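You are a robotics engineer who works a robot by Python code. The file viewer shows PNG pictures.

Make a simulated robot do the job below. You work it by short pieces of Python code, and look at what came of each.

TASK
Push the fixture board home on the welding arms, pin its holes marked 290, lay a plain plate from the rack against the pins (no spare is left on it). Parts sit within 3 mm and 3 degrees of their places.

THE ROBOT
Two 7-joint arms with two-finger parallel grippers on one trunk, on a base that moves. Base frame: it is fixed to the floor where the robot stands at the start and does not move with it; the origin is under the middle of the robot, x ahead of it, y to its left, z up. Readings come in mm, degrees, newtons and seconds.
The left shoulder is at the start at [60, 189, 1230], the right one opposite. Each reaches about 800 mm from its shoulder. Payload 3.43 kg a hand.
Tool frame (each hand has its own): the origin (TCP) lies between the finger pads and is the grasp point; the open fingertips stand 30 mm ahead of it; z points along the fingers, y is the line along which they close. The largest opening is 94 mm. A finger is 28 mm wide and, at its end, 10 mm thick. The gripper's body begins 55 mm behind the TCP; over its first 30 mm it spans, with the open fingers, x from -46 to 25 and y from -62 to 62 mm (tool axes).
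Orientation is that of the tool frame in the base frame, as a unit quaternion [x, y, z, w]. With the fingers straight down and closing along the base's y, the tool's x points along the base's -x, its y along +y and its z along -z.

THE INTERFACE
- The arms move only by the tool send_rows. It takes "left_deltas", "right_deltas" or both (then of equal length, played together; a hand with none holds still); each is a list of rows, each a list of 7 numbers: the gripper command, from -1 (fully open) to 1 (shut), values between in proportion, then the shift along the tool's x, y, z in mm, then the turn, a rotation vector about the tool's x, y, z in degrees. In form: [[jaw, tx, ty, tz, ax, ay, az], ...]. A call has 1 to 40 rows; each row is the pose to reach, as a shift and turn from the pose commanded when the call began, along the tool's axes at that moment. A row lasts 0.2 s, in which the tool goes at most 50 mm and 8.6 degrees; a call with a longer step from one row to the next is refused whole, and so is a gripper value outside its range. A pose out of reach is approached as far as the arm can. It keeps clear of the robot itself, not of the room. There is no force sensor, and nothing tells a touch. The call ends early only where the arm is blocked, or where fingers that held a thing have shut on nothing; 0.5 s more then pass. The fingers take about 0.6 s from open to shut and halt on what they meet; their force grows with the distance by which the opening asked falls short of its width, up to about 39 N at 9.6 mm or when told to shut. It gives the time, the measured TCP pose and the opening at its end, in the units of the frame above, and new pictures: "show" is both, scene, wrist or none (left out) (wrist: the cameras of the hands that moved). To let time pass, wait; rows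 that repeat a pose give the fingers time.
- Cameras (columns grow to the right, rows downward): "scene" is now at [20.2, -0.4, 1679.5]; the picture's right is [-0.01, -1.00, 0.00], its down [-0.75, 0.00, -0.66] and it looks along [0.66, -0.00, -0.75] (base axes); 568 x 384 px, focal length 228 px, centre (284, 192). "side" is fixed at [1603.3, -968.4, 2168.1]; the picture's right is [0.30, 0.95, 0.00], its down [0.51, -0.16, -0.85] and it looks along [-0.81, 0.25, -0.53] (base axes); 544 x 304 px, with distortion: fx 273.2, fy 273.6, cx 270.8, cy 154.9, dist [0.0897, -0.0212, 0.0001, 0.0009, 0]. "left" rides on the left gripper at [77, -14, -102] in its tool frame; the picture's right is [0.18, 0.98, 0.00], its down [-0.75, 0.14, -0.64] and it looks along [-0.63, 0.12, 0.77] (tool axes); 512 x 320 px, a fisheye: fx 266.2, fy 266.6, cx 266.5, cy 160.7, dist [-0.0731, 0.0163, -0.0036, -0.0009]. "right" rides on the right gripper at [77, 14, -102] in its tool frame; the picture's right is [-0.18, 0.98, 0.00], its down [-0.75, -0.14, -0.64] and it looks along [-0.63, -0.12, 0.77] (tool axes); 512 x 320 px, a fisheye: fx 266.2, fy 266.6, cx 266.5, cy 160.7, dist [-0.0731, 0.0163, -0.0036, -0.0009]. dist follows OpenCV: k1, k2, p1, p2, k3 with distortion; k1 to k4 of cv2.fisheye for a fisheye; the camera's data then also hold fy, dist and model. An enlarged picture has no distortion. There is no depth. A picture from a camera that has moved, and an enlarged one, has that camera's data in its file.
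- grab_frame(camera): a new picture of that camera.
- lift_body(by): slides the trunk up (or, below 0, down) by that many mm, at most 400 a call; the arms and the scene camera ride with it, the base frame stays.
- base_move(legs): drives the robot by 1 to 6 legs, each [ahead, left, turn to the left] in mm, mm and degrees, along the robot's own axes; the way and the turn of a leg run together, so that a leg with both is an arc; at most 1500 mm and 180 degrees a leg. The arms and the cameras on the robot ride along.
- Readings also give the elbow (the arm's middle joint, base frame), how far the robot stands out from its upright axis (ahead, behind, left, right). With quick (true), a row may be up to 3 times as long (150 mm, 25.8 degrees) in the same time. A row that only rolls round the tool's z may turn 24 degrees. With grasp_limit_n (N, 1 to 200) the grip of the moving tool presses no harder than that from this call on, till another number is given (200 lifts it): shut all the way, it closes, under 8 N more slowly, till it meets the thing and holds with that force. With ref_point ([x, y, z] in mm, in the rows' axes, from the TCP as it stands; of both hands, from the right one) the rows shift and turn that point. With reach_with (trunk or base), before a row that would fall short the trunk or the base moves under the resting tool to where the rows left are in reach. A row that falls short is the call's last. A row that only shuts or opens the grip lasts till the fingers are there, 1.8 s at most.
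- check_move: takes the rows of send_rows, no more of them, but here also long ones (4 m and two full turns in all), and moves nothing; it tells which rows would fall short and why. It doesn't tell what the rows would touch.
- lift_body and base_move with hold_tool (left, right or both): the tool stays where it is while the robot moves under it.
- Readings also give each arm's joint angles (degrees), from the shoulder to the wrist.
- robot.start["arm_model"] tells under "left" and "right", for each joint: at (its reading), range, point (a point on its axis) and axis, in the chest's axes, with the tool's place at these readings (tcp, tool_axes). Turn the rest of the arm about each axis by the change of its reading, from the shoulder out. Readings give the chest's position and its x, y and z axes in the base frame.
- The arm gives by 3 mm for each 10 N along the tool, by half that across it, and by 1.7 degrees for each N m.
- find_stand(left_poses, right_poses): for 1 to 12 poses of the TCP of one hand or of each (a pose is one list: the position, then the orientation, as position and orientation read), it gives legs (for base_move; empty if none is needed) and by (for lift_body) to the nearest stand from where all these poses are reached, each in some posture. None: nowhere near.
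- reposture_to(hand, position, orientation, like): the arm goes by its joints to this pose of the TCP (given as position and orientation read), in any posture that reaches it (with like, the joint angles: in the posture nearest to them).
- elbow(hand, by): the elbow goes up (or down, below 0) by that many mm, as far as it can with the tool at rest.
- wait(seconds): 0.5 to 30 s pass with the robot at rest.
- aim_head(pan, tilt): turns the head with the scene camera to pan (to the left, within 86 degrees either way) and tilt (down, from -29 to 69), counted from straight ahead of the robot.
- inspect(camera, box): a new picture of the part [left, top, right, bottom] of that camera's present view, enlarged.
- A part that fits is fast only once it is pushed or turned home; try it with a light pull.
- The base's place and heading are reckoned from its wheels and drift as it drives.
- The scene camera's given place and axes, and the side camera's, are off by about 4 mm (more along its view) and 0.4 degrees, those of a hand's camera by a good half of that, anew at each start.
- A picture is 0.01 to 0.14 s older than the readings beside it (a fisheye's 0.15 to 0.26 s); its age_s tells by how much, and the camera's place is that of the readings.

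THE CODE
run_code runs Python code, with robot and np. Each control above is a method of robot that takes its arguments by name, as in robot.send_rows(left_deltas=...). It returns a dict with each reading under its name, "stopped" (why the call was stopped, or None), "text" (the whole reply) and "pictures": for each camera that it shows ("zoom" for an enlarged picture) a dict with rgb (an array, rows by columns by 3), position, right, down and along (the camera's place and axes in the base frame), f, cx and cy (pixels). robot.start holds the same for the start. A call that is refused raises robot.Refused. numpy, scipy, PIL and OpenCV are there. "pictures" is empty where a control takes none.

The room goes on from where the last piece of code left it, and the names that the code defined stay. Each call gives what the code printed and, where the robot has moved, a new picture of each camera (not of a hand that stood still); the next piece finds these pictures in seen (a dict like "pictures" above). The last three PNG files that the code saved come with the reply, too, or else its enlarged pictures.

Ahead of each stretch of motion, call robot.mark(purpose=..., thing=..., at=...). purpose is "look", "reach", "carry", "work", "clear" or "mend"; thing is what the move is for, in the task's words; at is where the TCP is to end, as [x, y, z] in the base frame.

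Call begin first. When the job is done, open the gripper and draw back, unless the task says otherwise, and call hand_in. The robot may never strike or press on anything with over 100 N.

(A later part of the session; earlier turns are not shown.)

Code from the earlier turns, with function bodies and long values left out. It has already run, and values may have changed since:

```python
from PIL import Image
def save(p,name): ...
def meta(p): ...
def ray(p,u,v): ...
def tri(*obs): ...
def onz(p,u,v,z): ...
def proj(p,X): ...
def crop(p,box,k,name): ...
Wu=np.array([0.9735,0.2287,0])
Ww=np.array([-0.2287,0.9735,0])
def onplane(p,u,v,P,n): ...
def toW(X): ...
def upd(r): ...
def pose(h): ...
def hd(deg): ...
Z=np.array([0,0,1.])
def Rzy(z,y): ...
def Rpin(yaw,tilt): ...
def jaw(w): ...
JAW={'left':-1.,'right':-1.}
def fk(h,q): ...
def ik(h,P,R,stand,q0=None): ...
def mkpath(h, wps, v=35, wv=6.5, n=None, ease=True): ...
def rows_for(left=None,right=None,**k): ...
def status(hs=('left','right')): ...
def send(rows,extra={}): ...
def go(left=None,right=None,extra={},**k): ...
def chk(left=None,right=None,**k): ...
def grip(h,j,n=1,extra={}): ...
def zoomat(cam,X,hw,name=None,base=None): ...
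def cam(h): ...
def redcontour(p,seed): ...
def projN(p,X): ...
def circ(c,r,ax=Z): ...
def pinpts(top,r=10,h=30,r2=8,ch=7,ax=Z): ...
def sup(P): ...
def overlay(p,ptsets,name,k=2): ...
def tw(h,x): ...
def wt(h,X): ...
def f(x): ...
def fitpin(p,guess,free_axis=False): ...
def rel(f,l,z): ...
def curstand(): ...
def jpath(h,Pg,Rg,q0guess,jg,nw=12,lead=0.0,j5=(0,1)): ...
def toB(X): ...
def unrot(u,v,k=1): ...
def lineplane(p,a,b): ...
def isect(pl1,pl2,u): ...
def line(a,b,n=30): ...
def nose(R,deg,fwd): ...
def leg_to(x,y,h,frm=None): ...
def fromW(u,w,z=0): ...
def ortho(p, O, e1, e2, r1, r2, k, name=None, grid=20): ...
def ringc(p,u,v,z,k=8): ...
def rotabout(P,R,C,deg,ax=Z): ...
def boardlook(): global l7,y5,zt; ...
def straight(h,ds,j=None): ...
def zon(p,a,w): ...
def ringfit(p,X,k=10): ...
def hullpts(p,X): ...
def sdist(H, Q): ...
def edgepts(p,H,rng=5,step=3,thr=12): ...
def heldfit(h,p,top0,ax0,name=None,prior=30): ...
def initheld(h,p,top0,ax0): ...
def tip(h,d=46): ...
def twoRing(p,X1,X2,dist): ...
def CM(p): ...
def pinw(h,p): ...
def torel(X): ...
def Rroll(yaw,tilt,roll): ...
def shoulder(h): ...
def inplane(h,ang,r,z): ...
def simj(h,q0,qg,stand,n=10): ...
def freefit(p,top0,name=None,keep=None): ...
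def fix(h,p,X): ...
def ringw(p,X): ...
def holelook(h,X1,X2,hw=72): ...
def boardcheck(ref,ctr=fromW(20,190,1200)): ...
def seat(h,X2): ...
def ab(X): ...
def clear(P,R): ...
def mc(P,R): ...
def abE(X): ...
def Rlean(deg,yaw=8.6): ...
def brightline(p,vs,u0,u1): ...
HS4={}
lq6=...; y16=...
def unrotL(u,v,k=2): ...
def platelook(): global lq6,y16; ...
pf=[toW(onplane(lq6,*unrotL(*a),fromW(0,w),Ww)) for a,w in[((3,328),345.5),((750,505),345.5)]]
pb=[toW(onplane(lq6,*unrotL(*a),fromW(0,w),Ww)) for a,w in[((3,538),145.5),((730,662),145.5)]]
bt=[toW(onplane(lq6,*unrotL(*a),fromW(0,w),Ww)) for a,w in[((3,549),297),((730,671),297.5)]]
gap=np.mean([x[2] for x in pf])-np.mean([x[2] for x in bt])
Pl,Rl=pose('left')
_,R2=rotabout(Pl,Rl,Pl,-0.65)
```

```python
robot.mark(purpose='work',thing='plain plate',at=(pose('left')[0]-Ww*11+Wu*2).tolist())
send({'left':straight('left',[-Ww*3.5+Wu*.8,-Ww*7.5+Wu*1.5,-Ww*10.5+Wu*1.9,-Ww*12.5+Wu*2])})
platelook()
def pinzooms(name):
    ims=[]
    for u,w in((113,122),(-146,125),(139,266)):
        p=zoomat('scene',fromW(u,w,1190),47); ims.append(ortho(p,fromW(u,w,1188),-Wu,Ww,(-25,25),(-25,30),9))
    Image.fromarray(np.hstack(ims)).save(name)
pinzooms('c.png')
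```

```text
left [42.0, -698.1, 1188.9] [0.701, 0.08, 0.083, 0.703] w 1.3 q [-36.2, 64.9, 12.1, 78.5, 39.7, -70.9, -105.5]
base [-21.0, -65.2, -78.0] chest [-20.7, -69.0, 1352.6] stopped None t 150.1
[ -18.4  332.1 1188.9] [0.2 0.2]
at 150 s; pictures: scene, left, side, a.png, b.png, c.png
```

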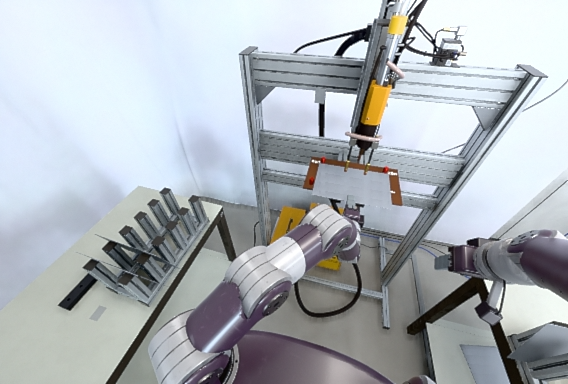

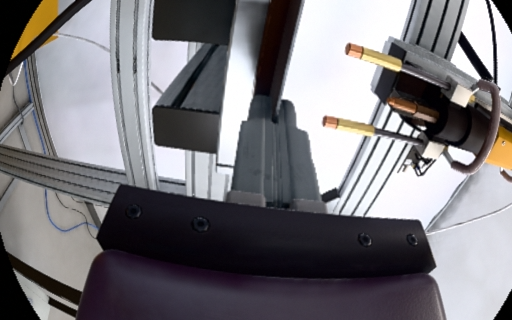

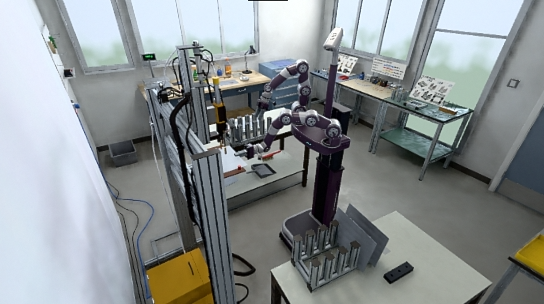

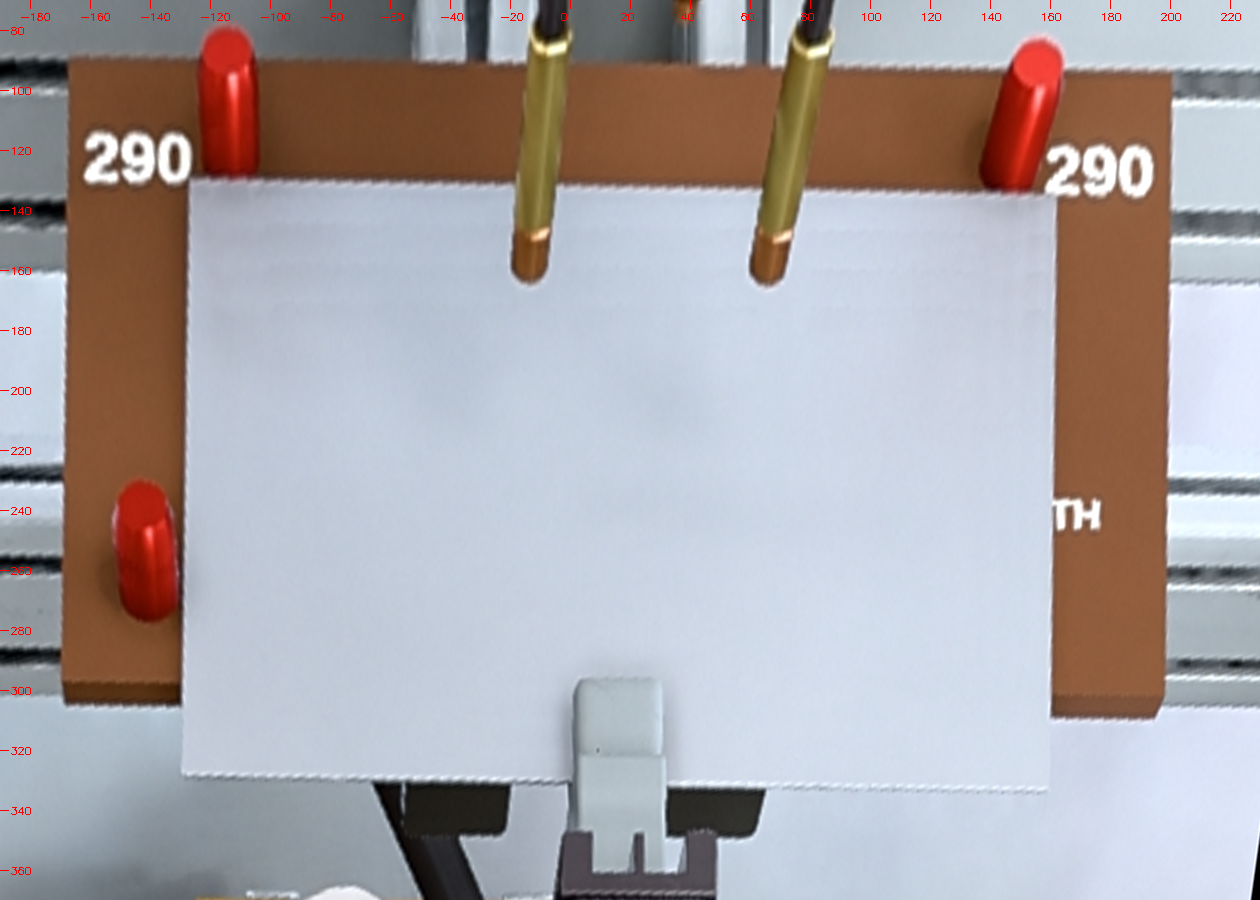

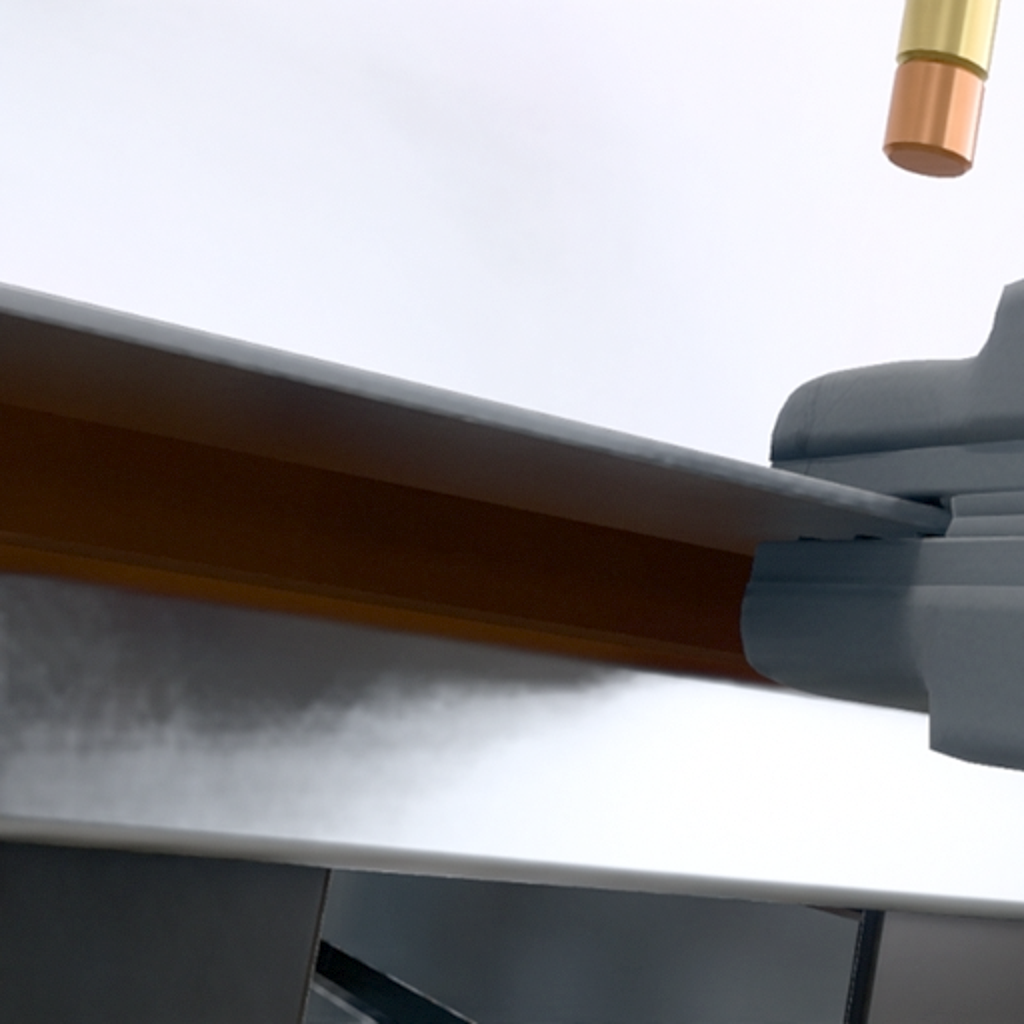

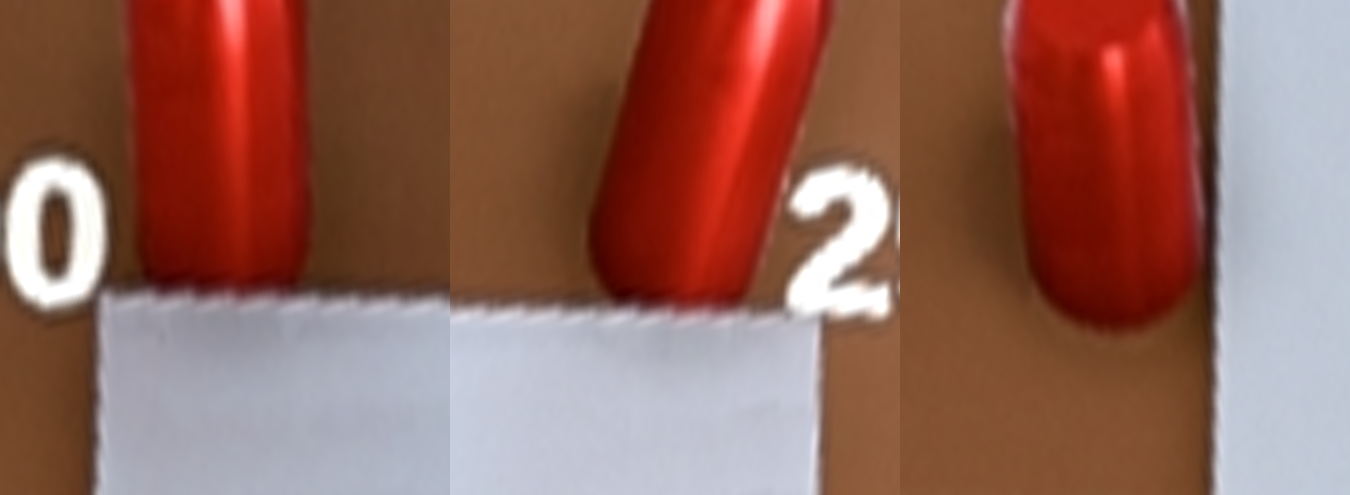

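```python
send({'left':straight('left',[Wu*.7+Z*.3,Wu*1.4+Z*.3-Ww*.3])})
platelook(); pinzooms('c.png')
zs5=zoomat('side',fromW(135,262,1195),45); crop(zs5,(180,90,380,230),5,'b.png')
```

```text
left [42.8, -697.0, 1189.2] [0.702, 0.08, 0.083, 0.703] w 1.3 q [-36.1, 64.8, 12.1, 78.7, 39.6, -70.8, -105.5]
base [-21.0, -65.3, -78.0] chest [-21.1, -68.8, 1352.6] stopped None t 150.8
[ -17.4  333.  1189.2] [0.2 0.1]
at 151 s; pictures: scene, side, a.png, c.png, b.png
```

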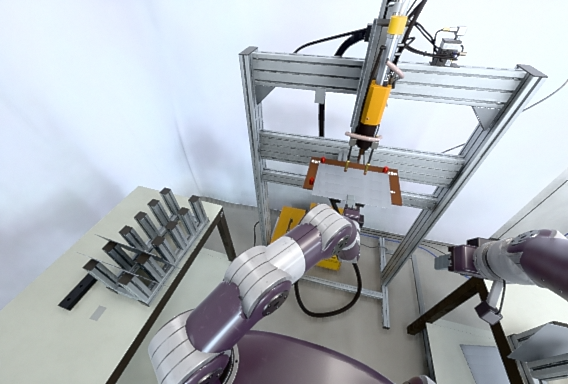

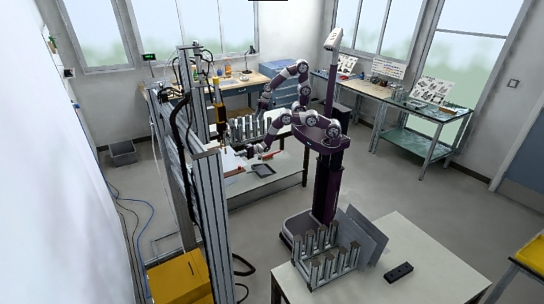

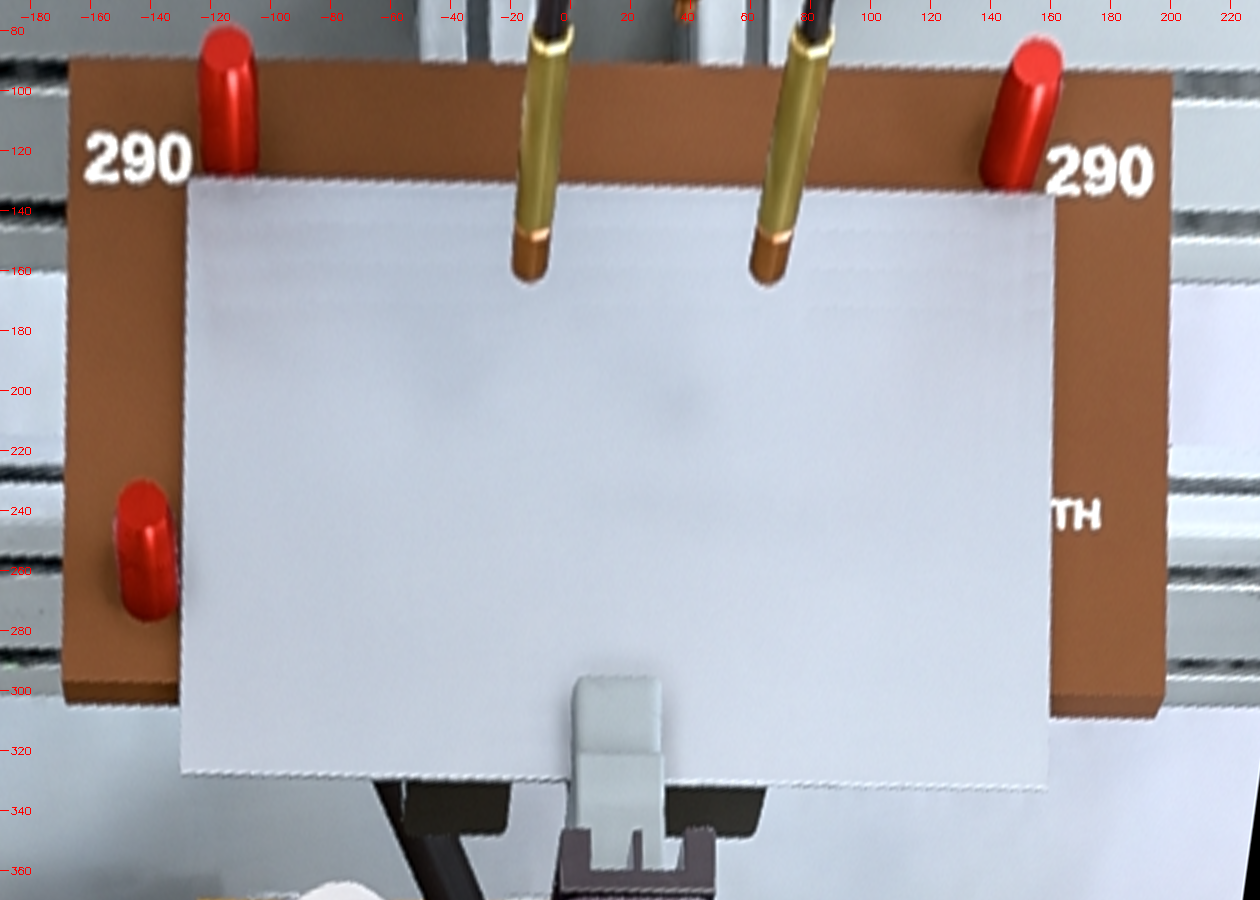

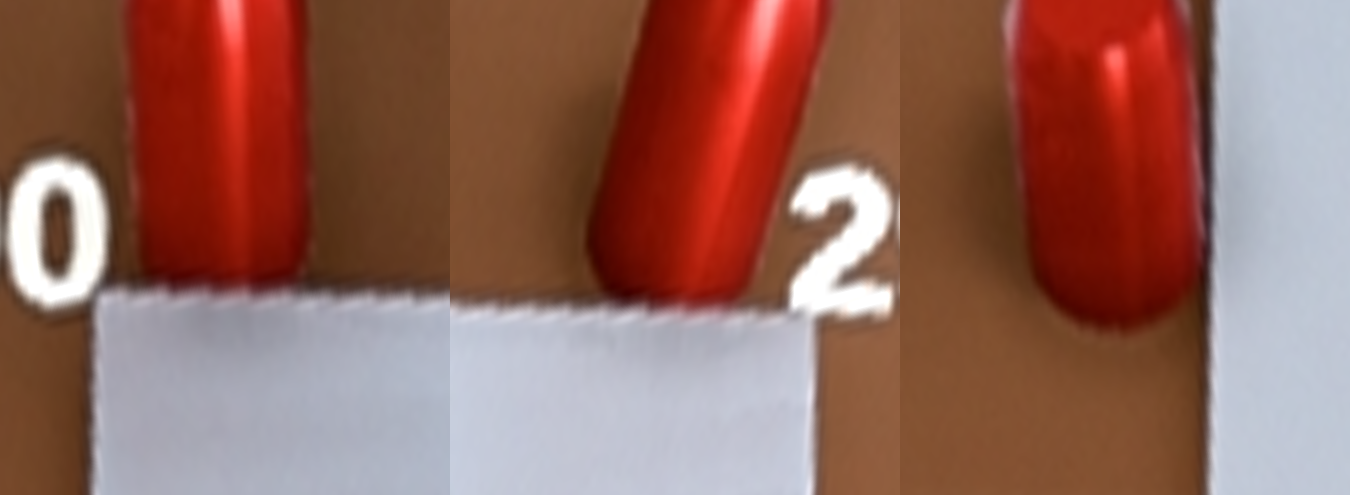

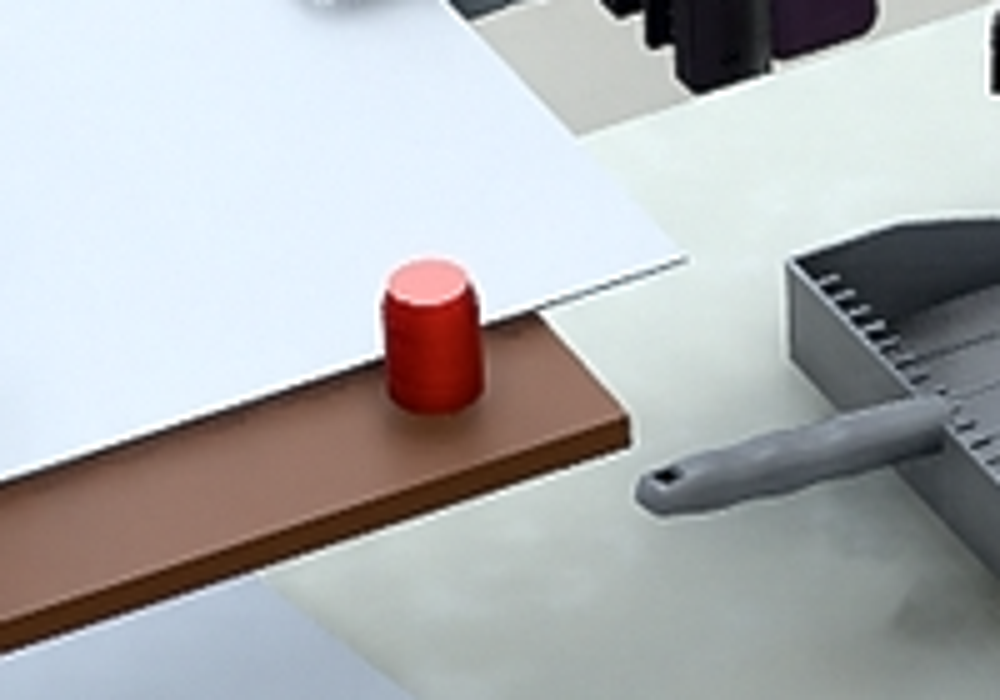

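```python
Pl,Rl=pose('left')
robot.mark(purpose='clear',thing='plain plate',at=(Pl+Ww*130).tolist())
JAW['left']=jaw(26)
rows=rows_for(left=[(Pl+Ww*130,Rl,-1.0)],v=26); rows['left']=[[jaw(26),0,0,0,0,0,0]]+rows['left']
send(rows)
y17=zoomat('scene',fromW(-15,220,1180),66); ortho(y17,fromW(0,0,1186),-Wu,Ww,(-190,230),(60,370),3,'a.png')
pinzooms('b.png')
r=robot.inspect(camera='left',box=[160,0,330,170]); l12=r['pictures']['zoom']; Image.fromarray(l12['rgb']).rotate(90).resize((1024,1024),Image.BICUBIC).point(lambda v:255*(v/255)**0.75).save('c.png')
```

```text
left [13.3, -571.7, 1189.6] [0.704, 0.079, 0.081, 0.701] w 94.0 q [-48.3, 52.6, 22.8, 97.9, 49.2, -85.5, -95.3]
base [-20.9, -65.3, -78.0] chest [-20.8, -68.9, 1352.7] stopped None t 153.7
at 154 s; pictures: scene, left, side, a.png, b.png, c.png
```

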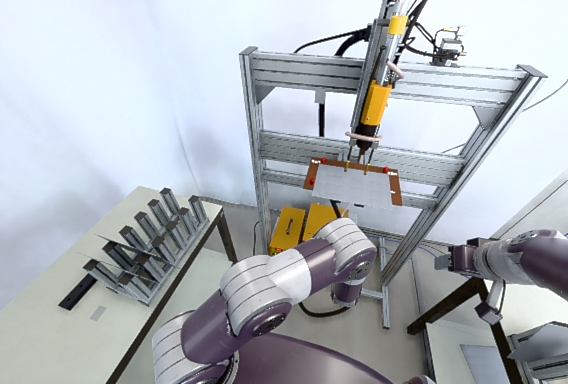

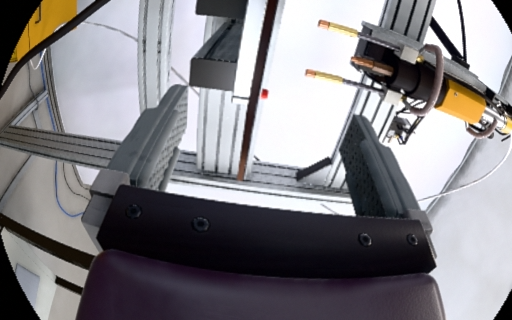

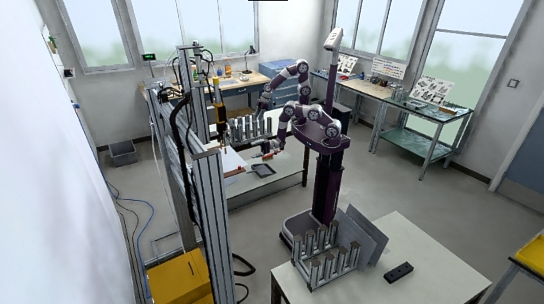

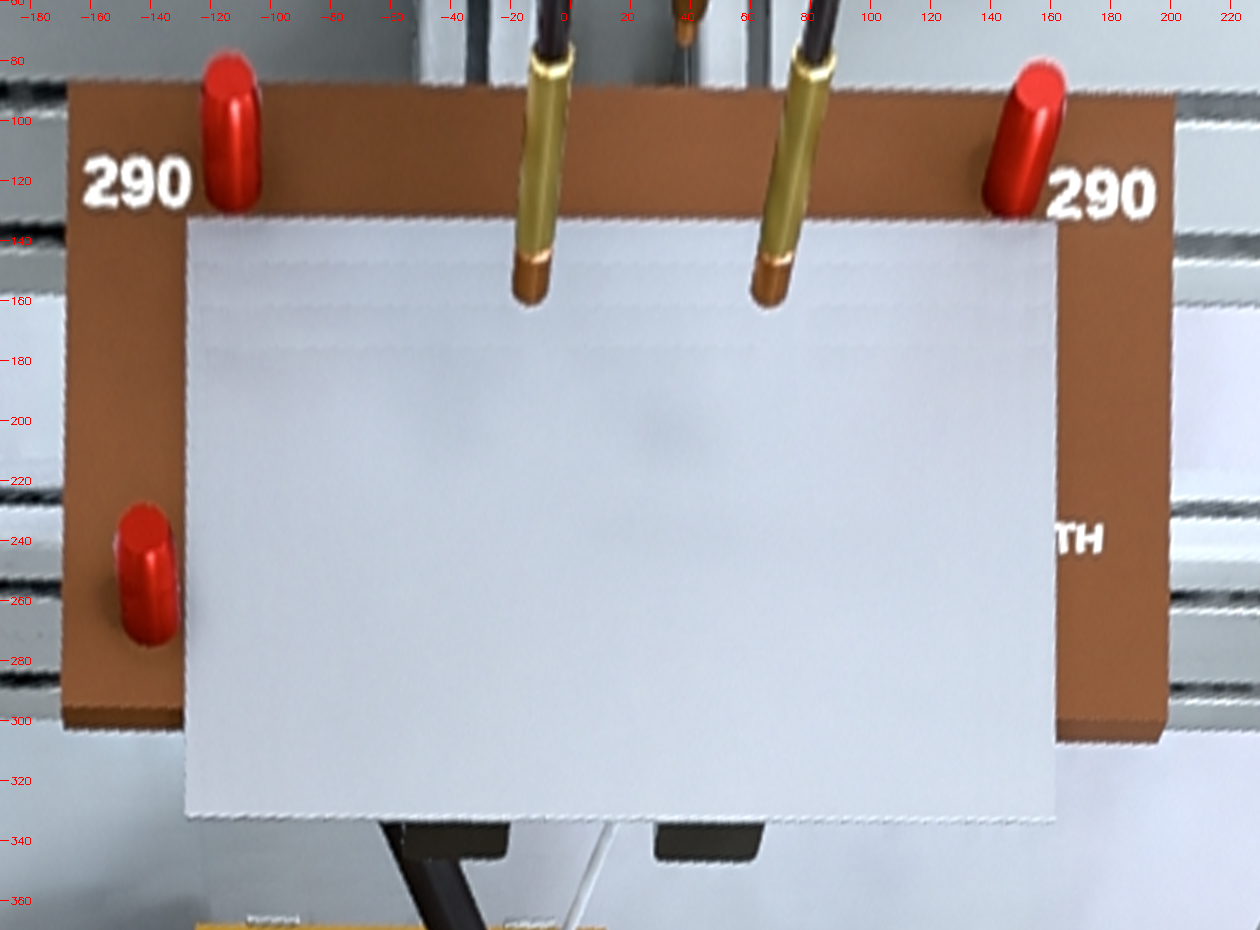

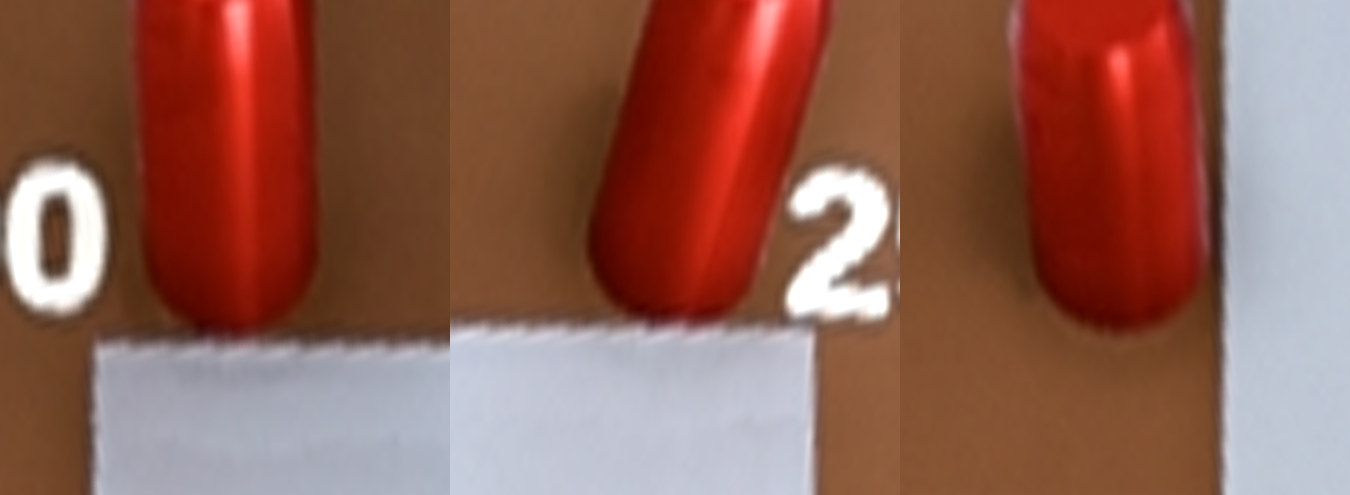

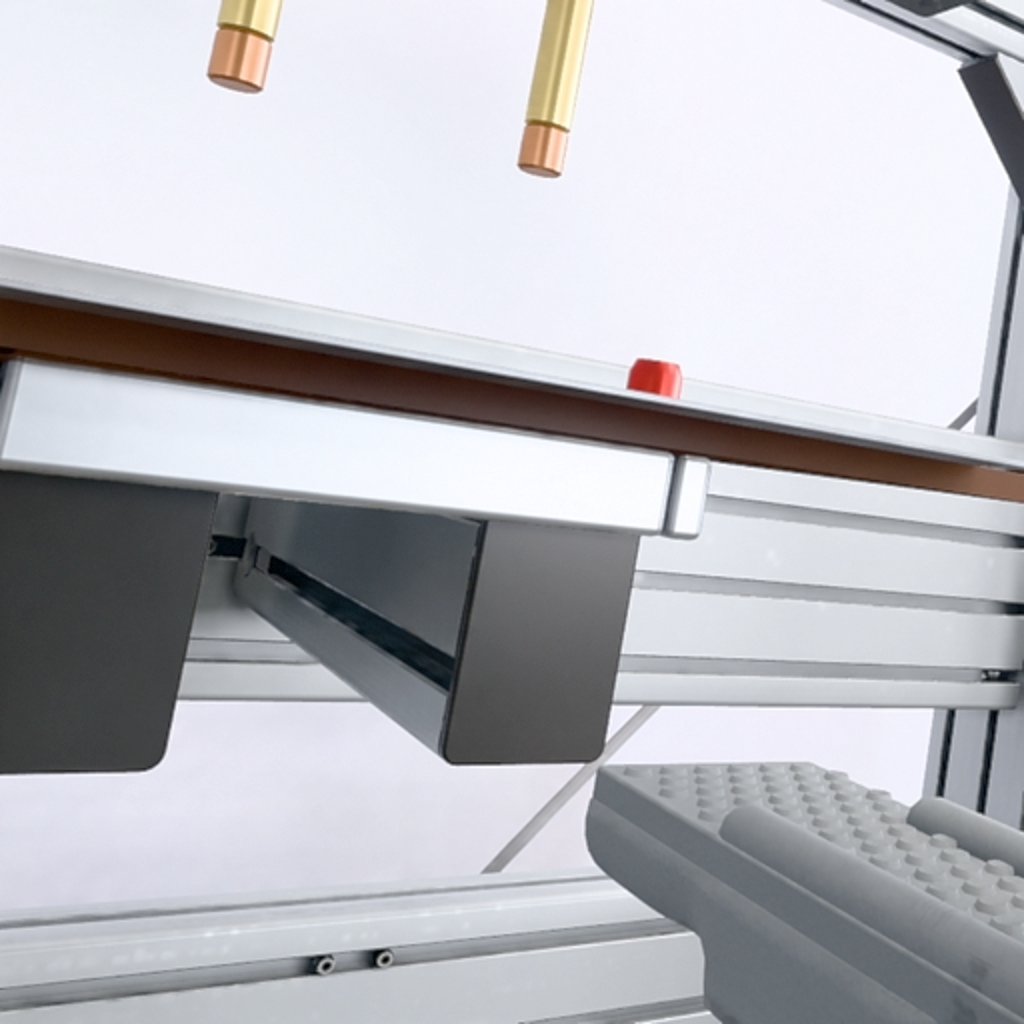

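```python
Pl,Rl=pose('left')
robot.mark(purpose='mend',thing='plain plate',at=fromW(-9,359,1238.5).tolist())
go(left=[(fromW(-17,395,1234),Rl),(fromW(-16,369,1238.5),Rl)],v=24)
Pl,Rl=pose('left'); print(toW(Pl))
def tiplook():
    global l13,y17
    l13=zoomat('left',tw('left',[8,-49,33]),43); Image.fromarray(l13['rgb']).rotate(90).resize((1024,1024),Image.BICUBIC).save('c.png')
    y17=zoomat('scene',fromW(-15,220,1180),66); ortho(y17,fromW(0,0,1186),-Wu,Ww,(-190,230),(60,370),3,'a.png')
tiplook()
zs5=zoomat('side',fromW(0,330,1195),45); crop(zs5,(190,90,390,230),5,'b.png')
```

```text
left [37.8, -664.4, 1237.7] [0.704, 0.078, 0.082, 0.701] w 94.0 q [-38.4, 52.3, 15.7, 89.7, 41.3, -72.8, -104.7]
base [-20.9, -65.3, -78.0] chest [-20.7, -68.9, 1352.7] stopped None t 155.5
[ -14.8  365.9 1237.7]
at 156 s; pictures: scene, left, side, c.png, a.png, b.png
```

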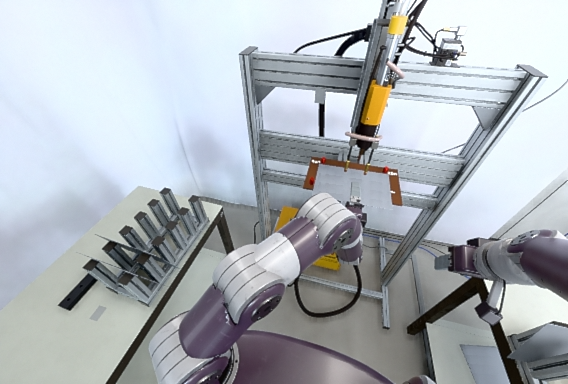

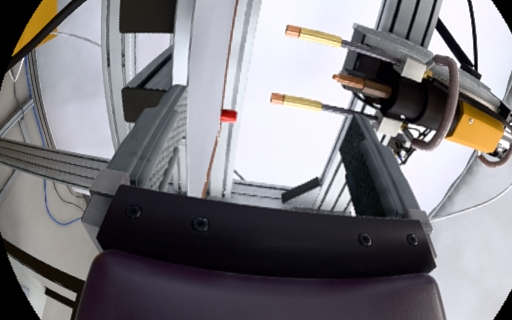

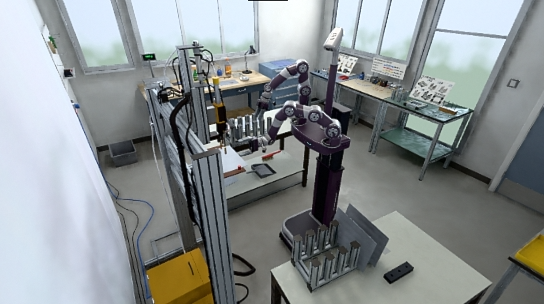

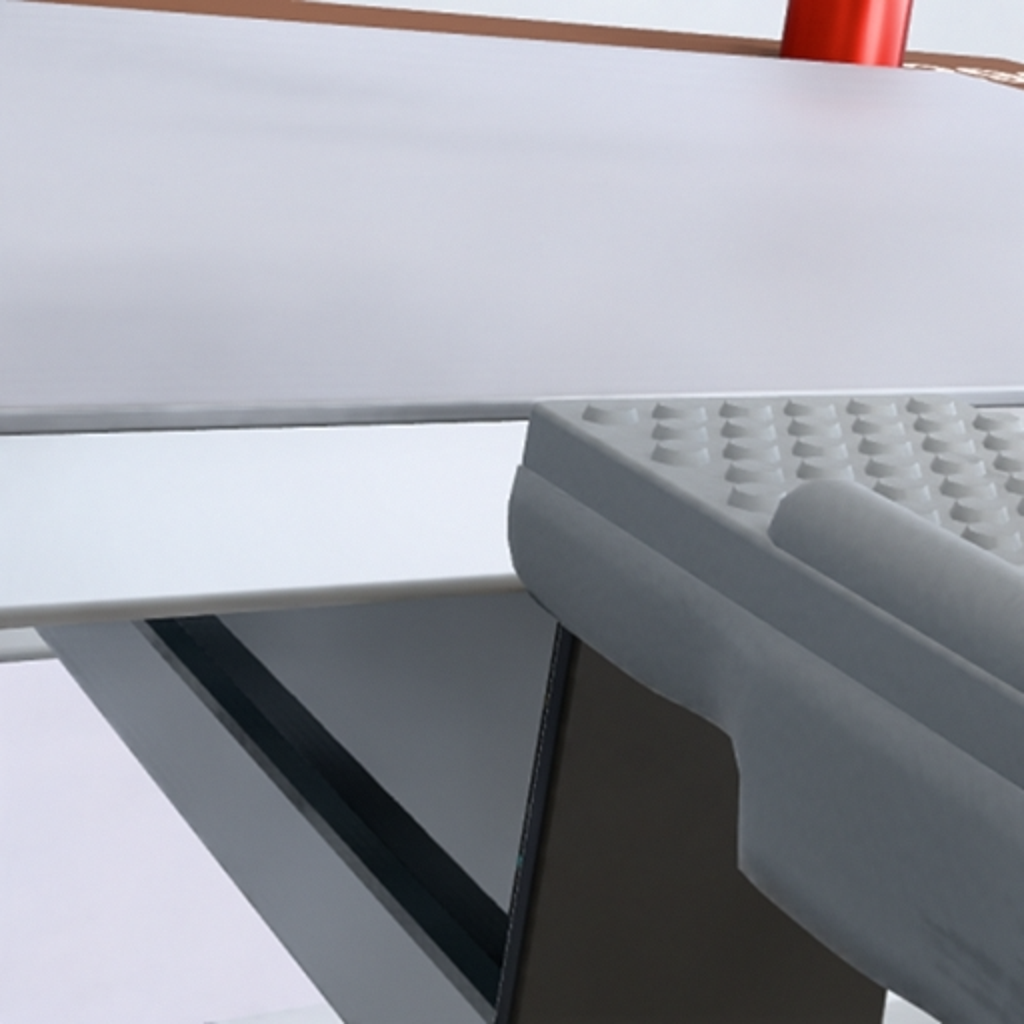

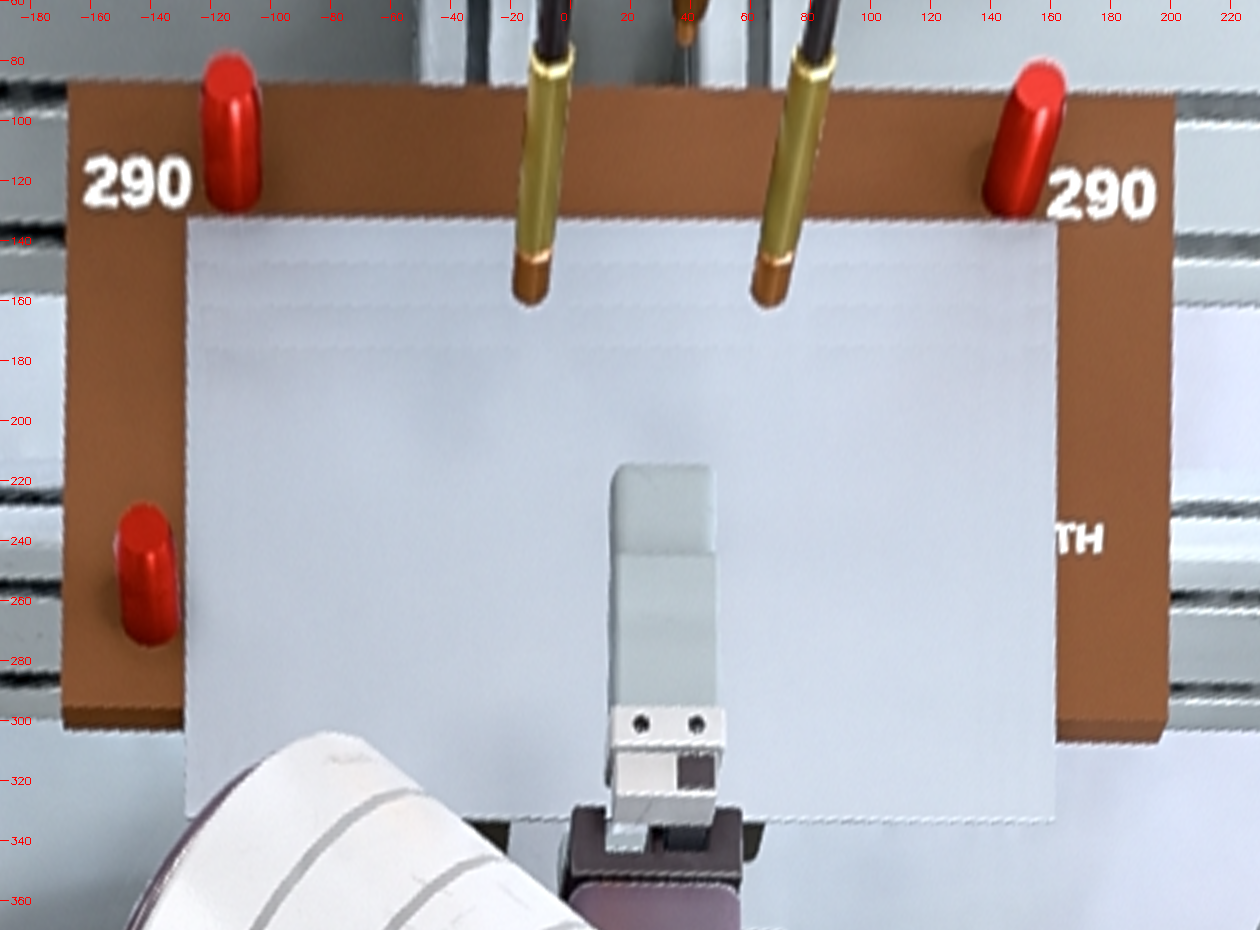

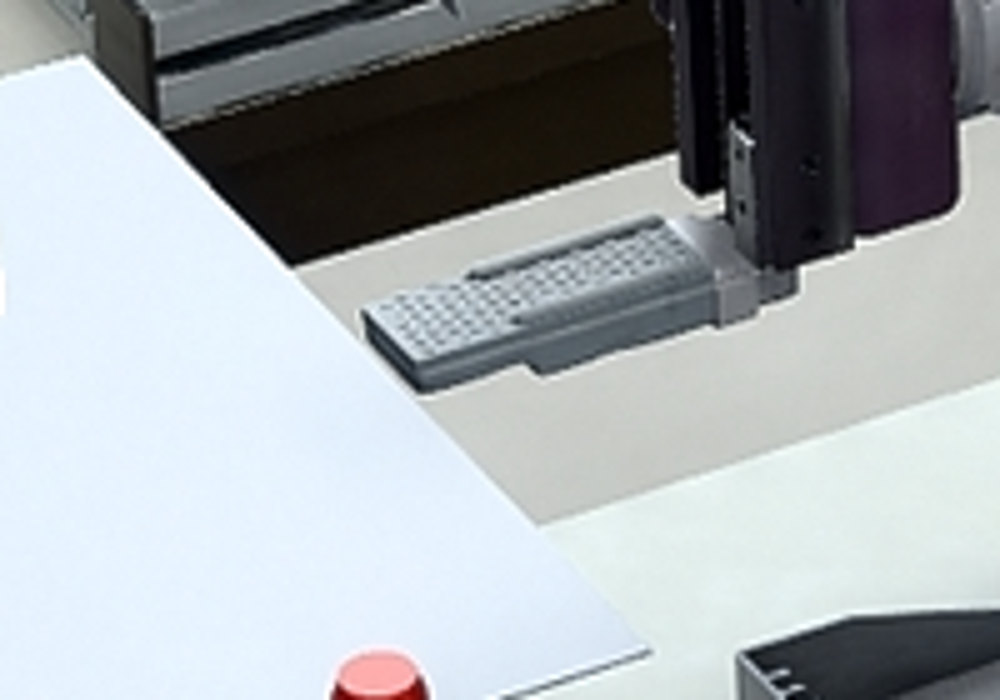

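```python
send({'left':straight('left',[Z*1-Ww*3,Z*1-Ww*5+Wu*.3,Z*1-Ww*6.3+Wu*1.0,Z*1-Ww*7.5+Wu*1.9,Z*1-Ww*8.7+Wu*2.8])})
print(toW(pose('left')[0])); tiplook(); pinzooms('b.png')
```

```text
left [41.2, -670.0, 1240.2] [0.704, 0.078, 0.079, 0.701] w 93.9 q [-37.6, 52.5, 15.2, 88.9, 40.7, -71.6, -105.1]
base [-21.0, -65.3, -78.0] chest [-20.9, -68.7, 1352.7] stopped None t 156.9
[ -12.7  359.6 1240.2]
at 157 s; pictures: scene, left, side, c.png, a.png, b.png
```

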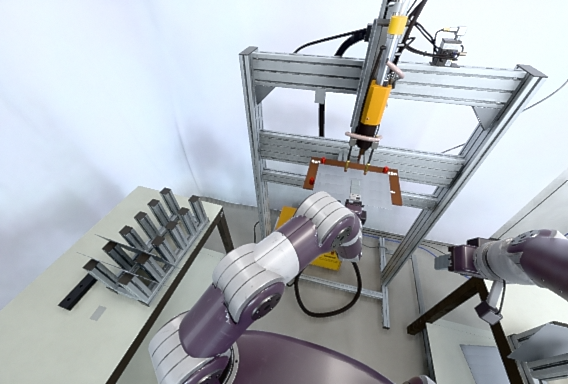

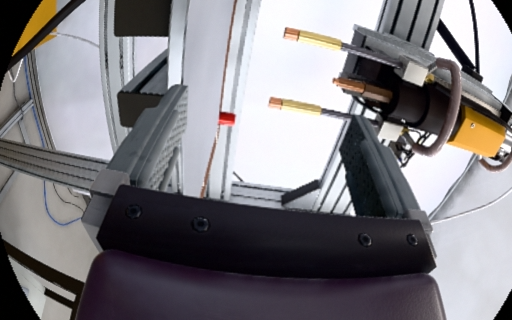

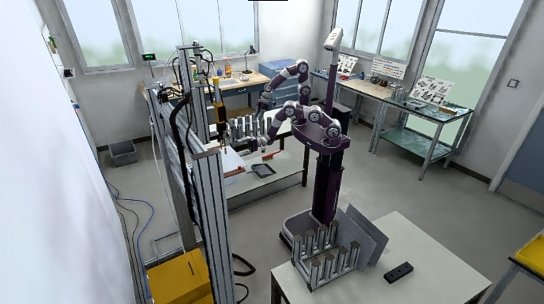

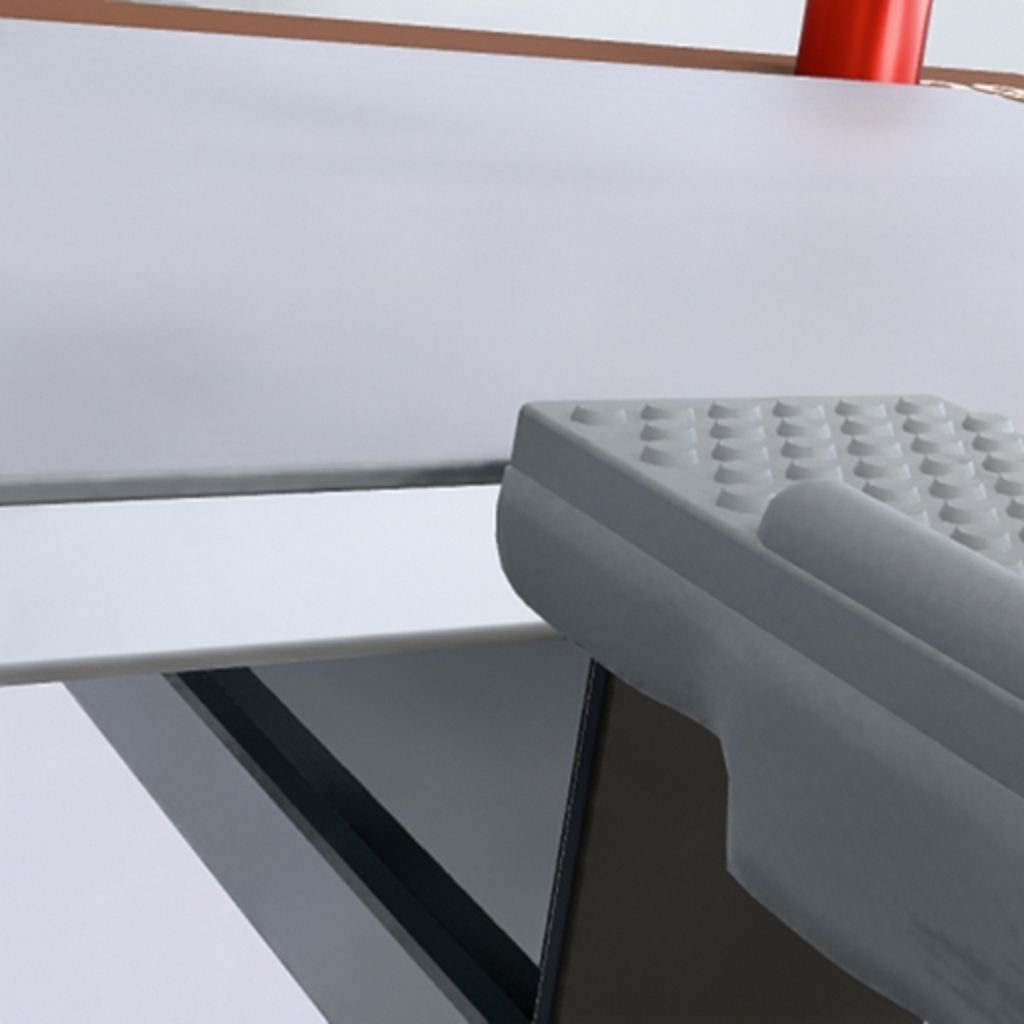

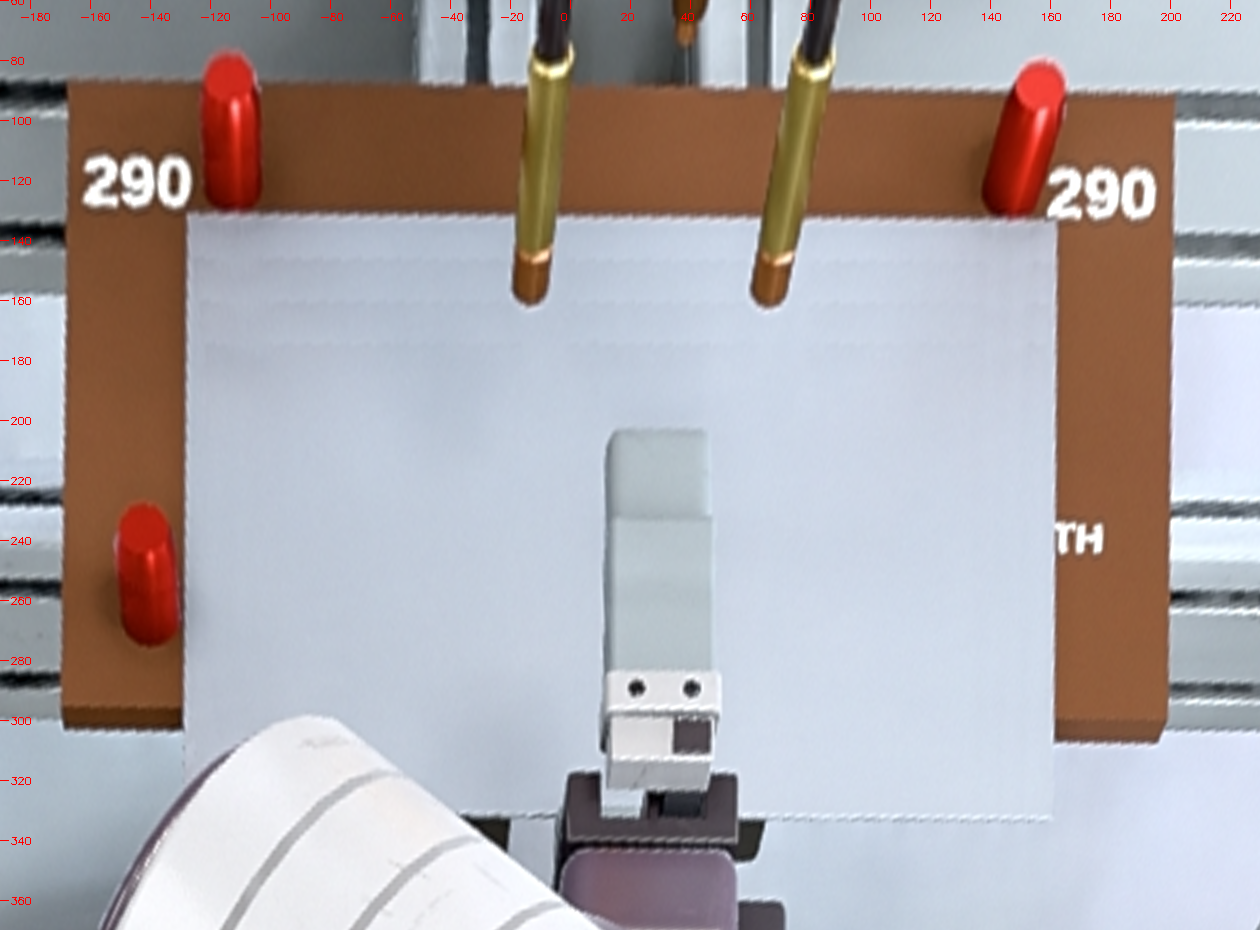

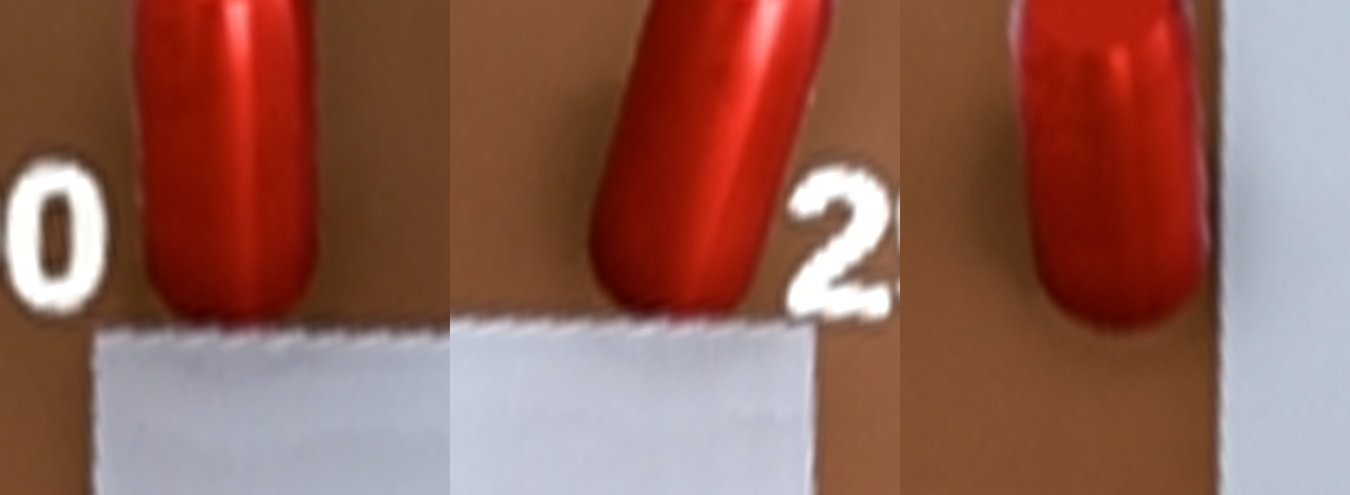

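```python
send({'left':straight('left',[-Ww*.9+Wu*.8-Z*.2,-Ww*1.8+Wu*1.6-Z*.4,-Ww*2.6+Wu*2.3-Z*.5])})
print(toW(pose('left')[0])); tiplook(); pinzooms('b.png')
```

```text
left [43.9, -671.6, 1240.2] [0.704, 0.078, 0.08, 0.701] w 93.9 q [-37.2, 52.5, 15.2, 88.8, 40.4, -71.5, -105.1]
base [-21.0, -65.3, -78.0] chest [-20.8, -68.6, 1352.7] stopped None t 157.7
[ -10.5  357.5 1240.2]
at 158 s; pictures: scene, left, side, c.png, a.png, b.png
```

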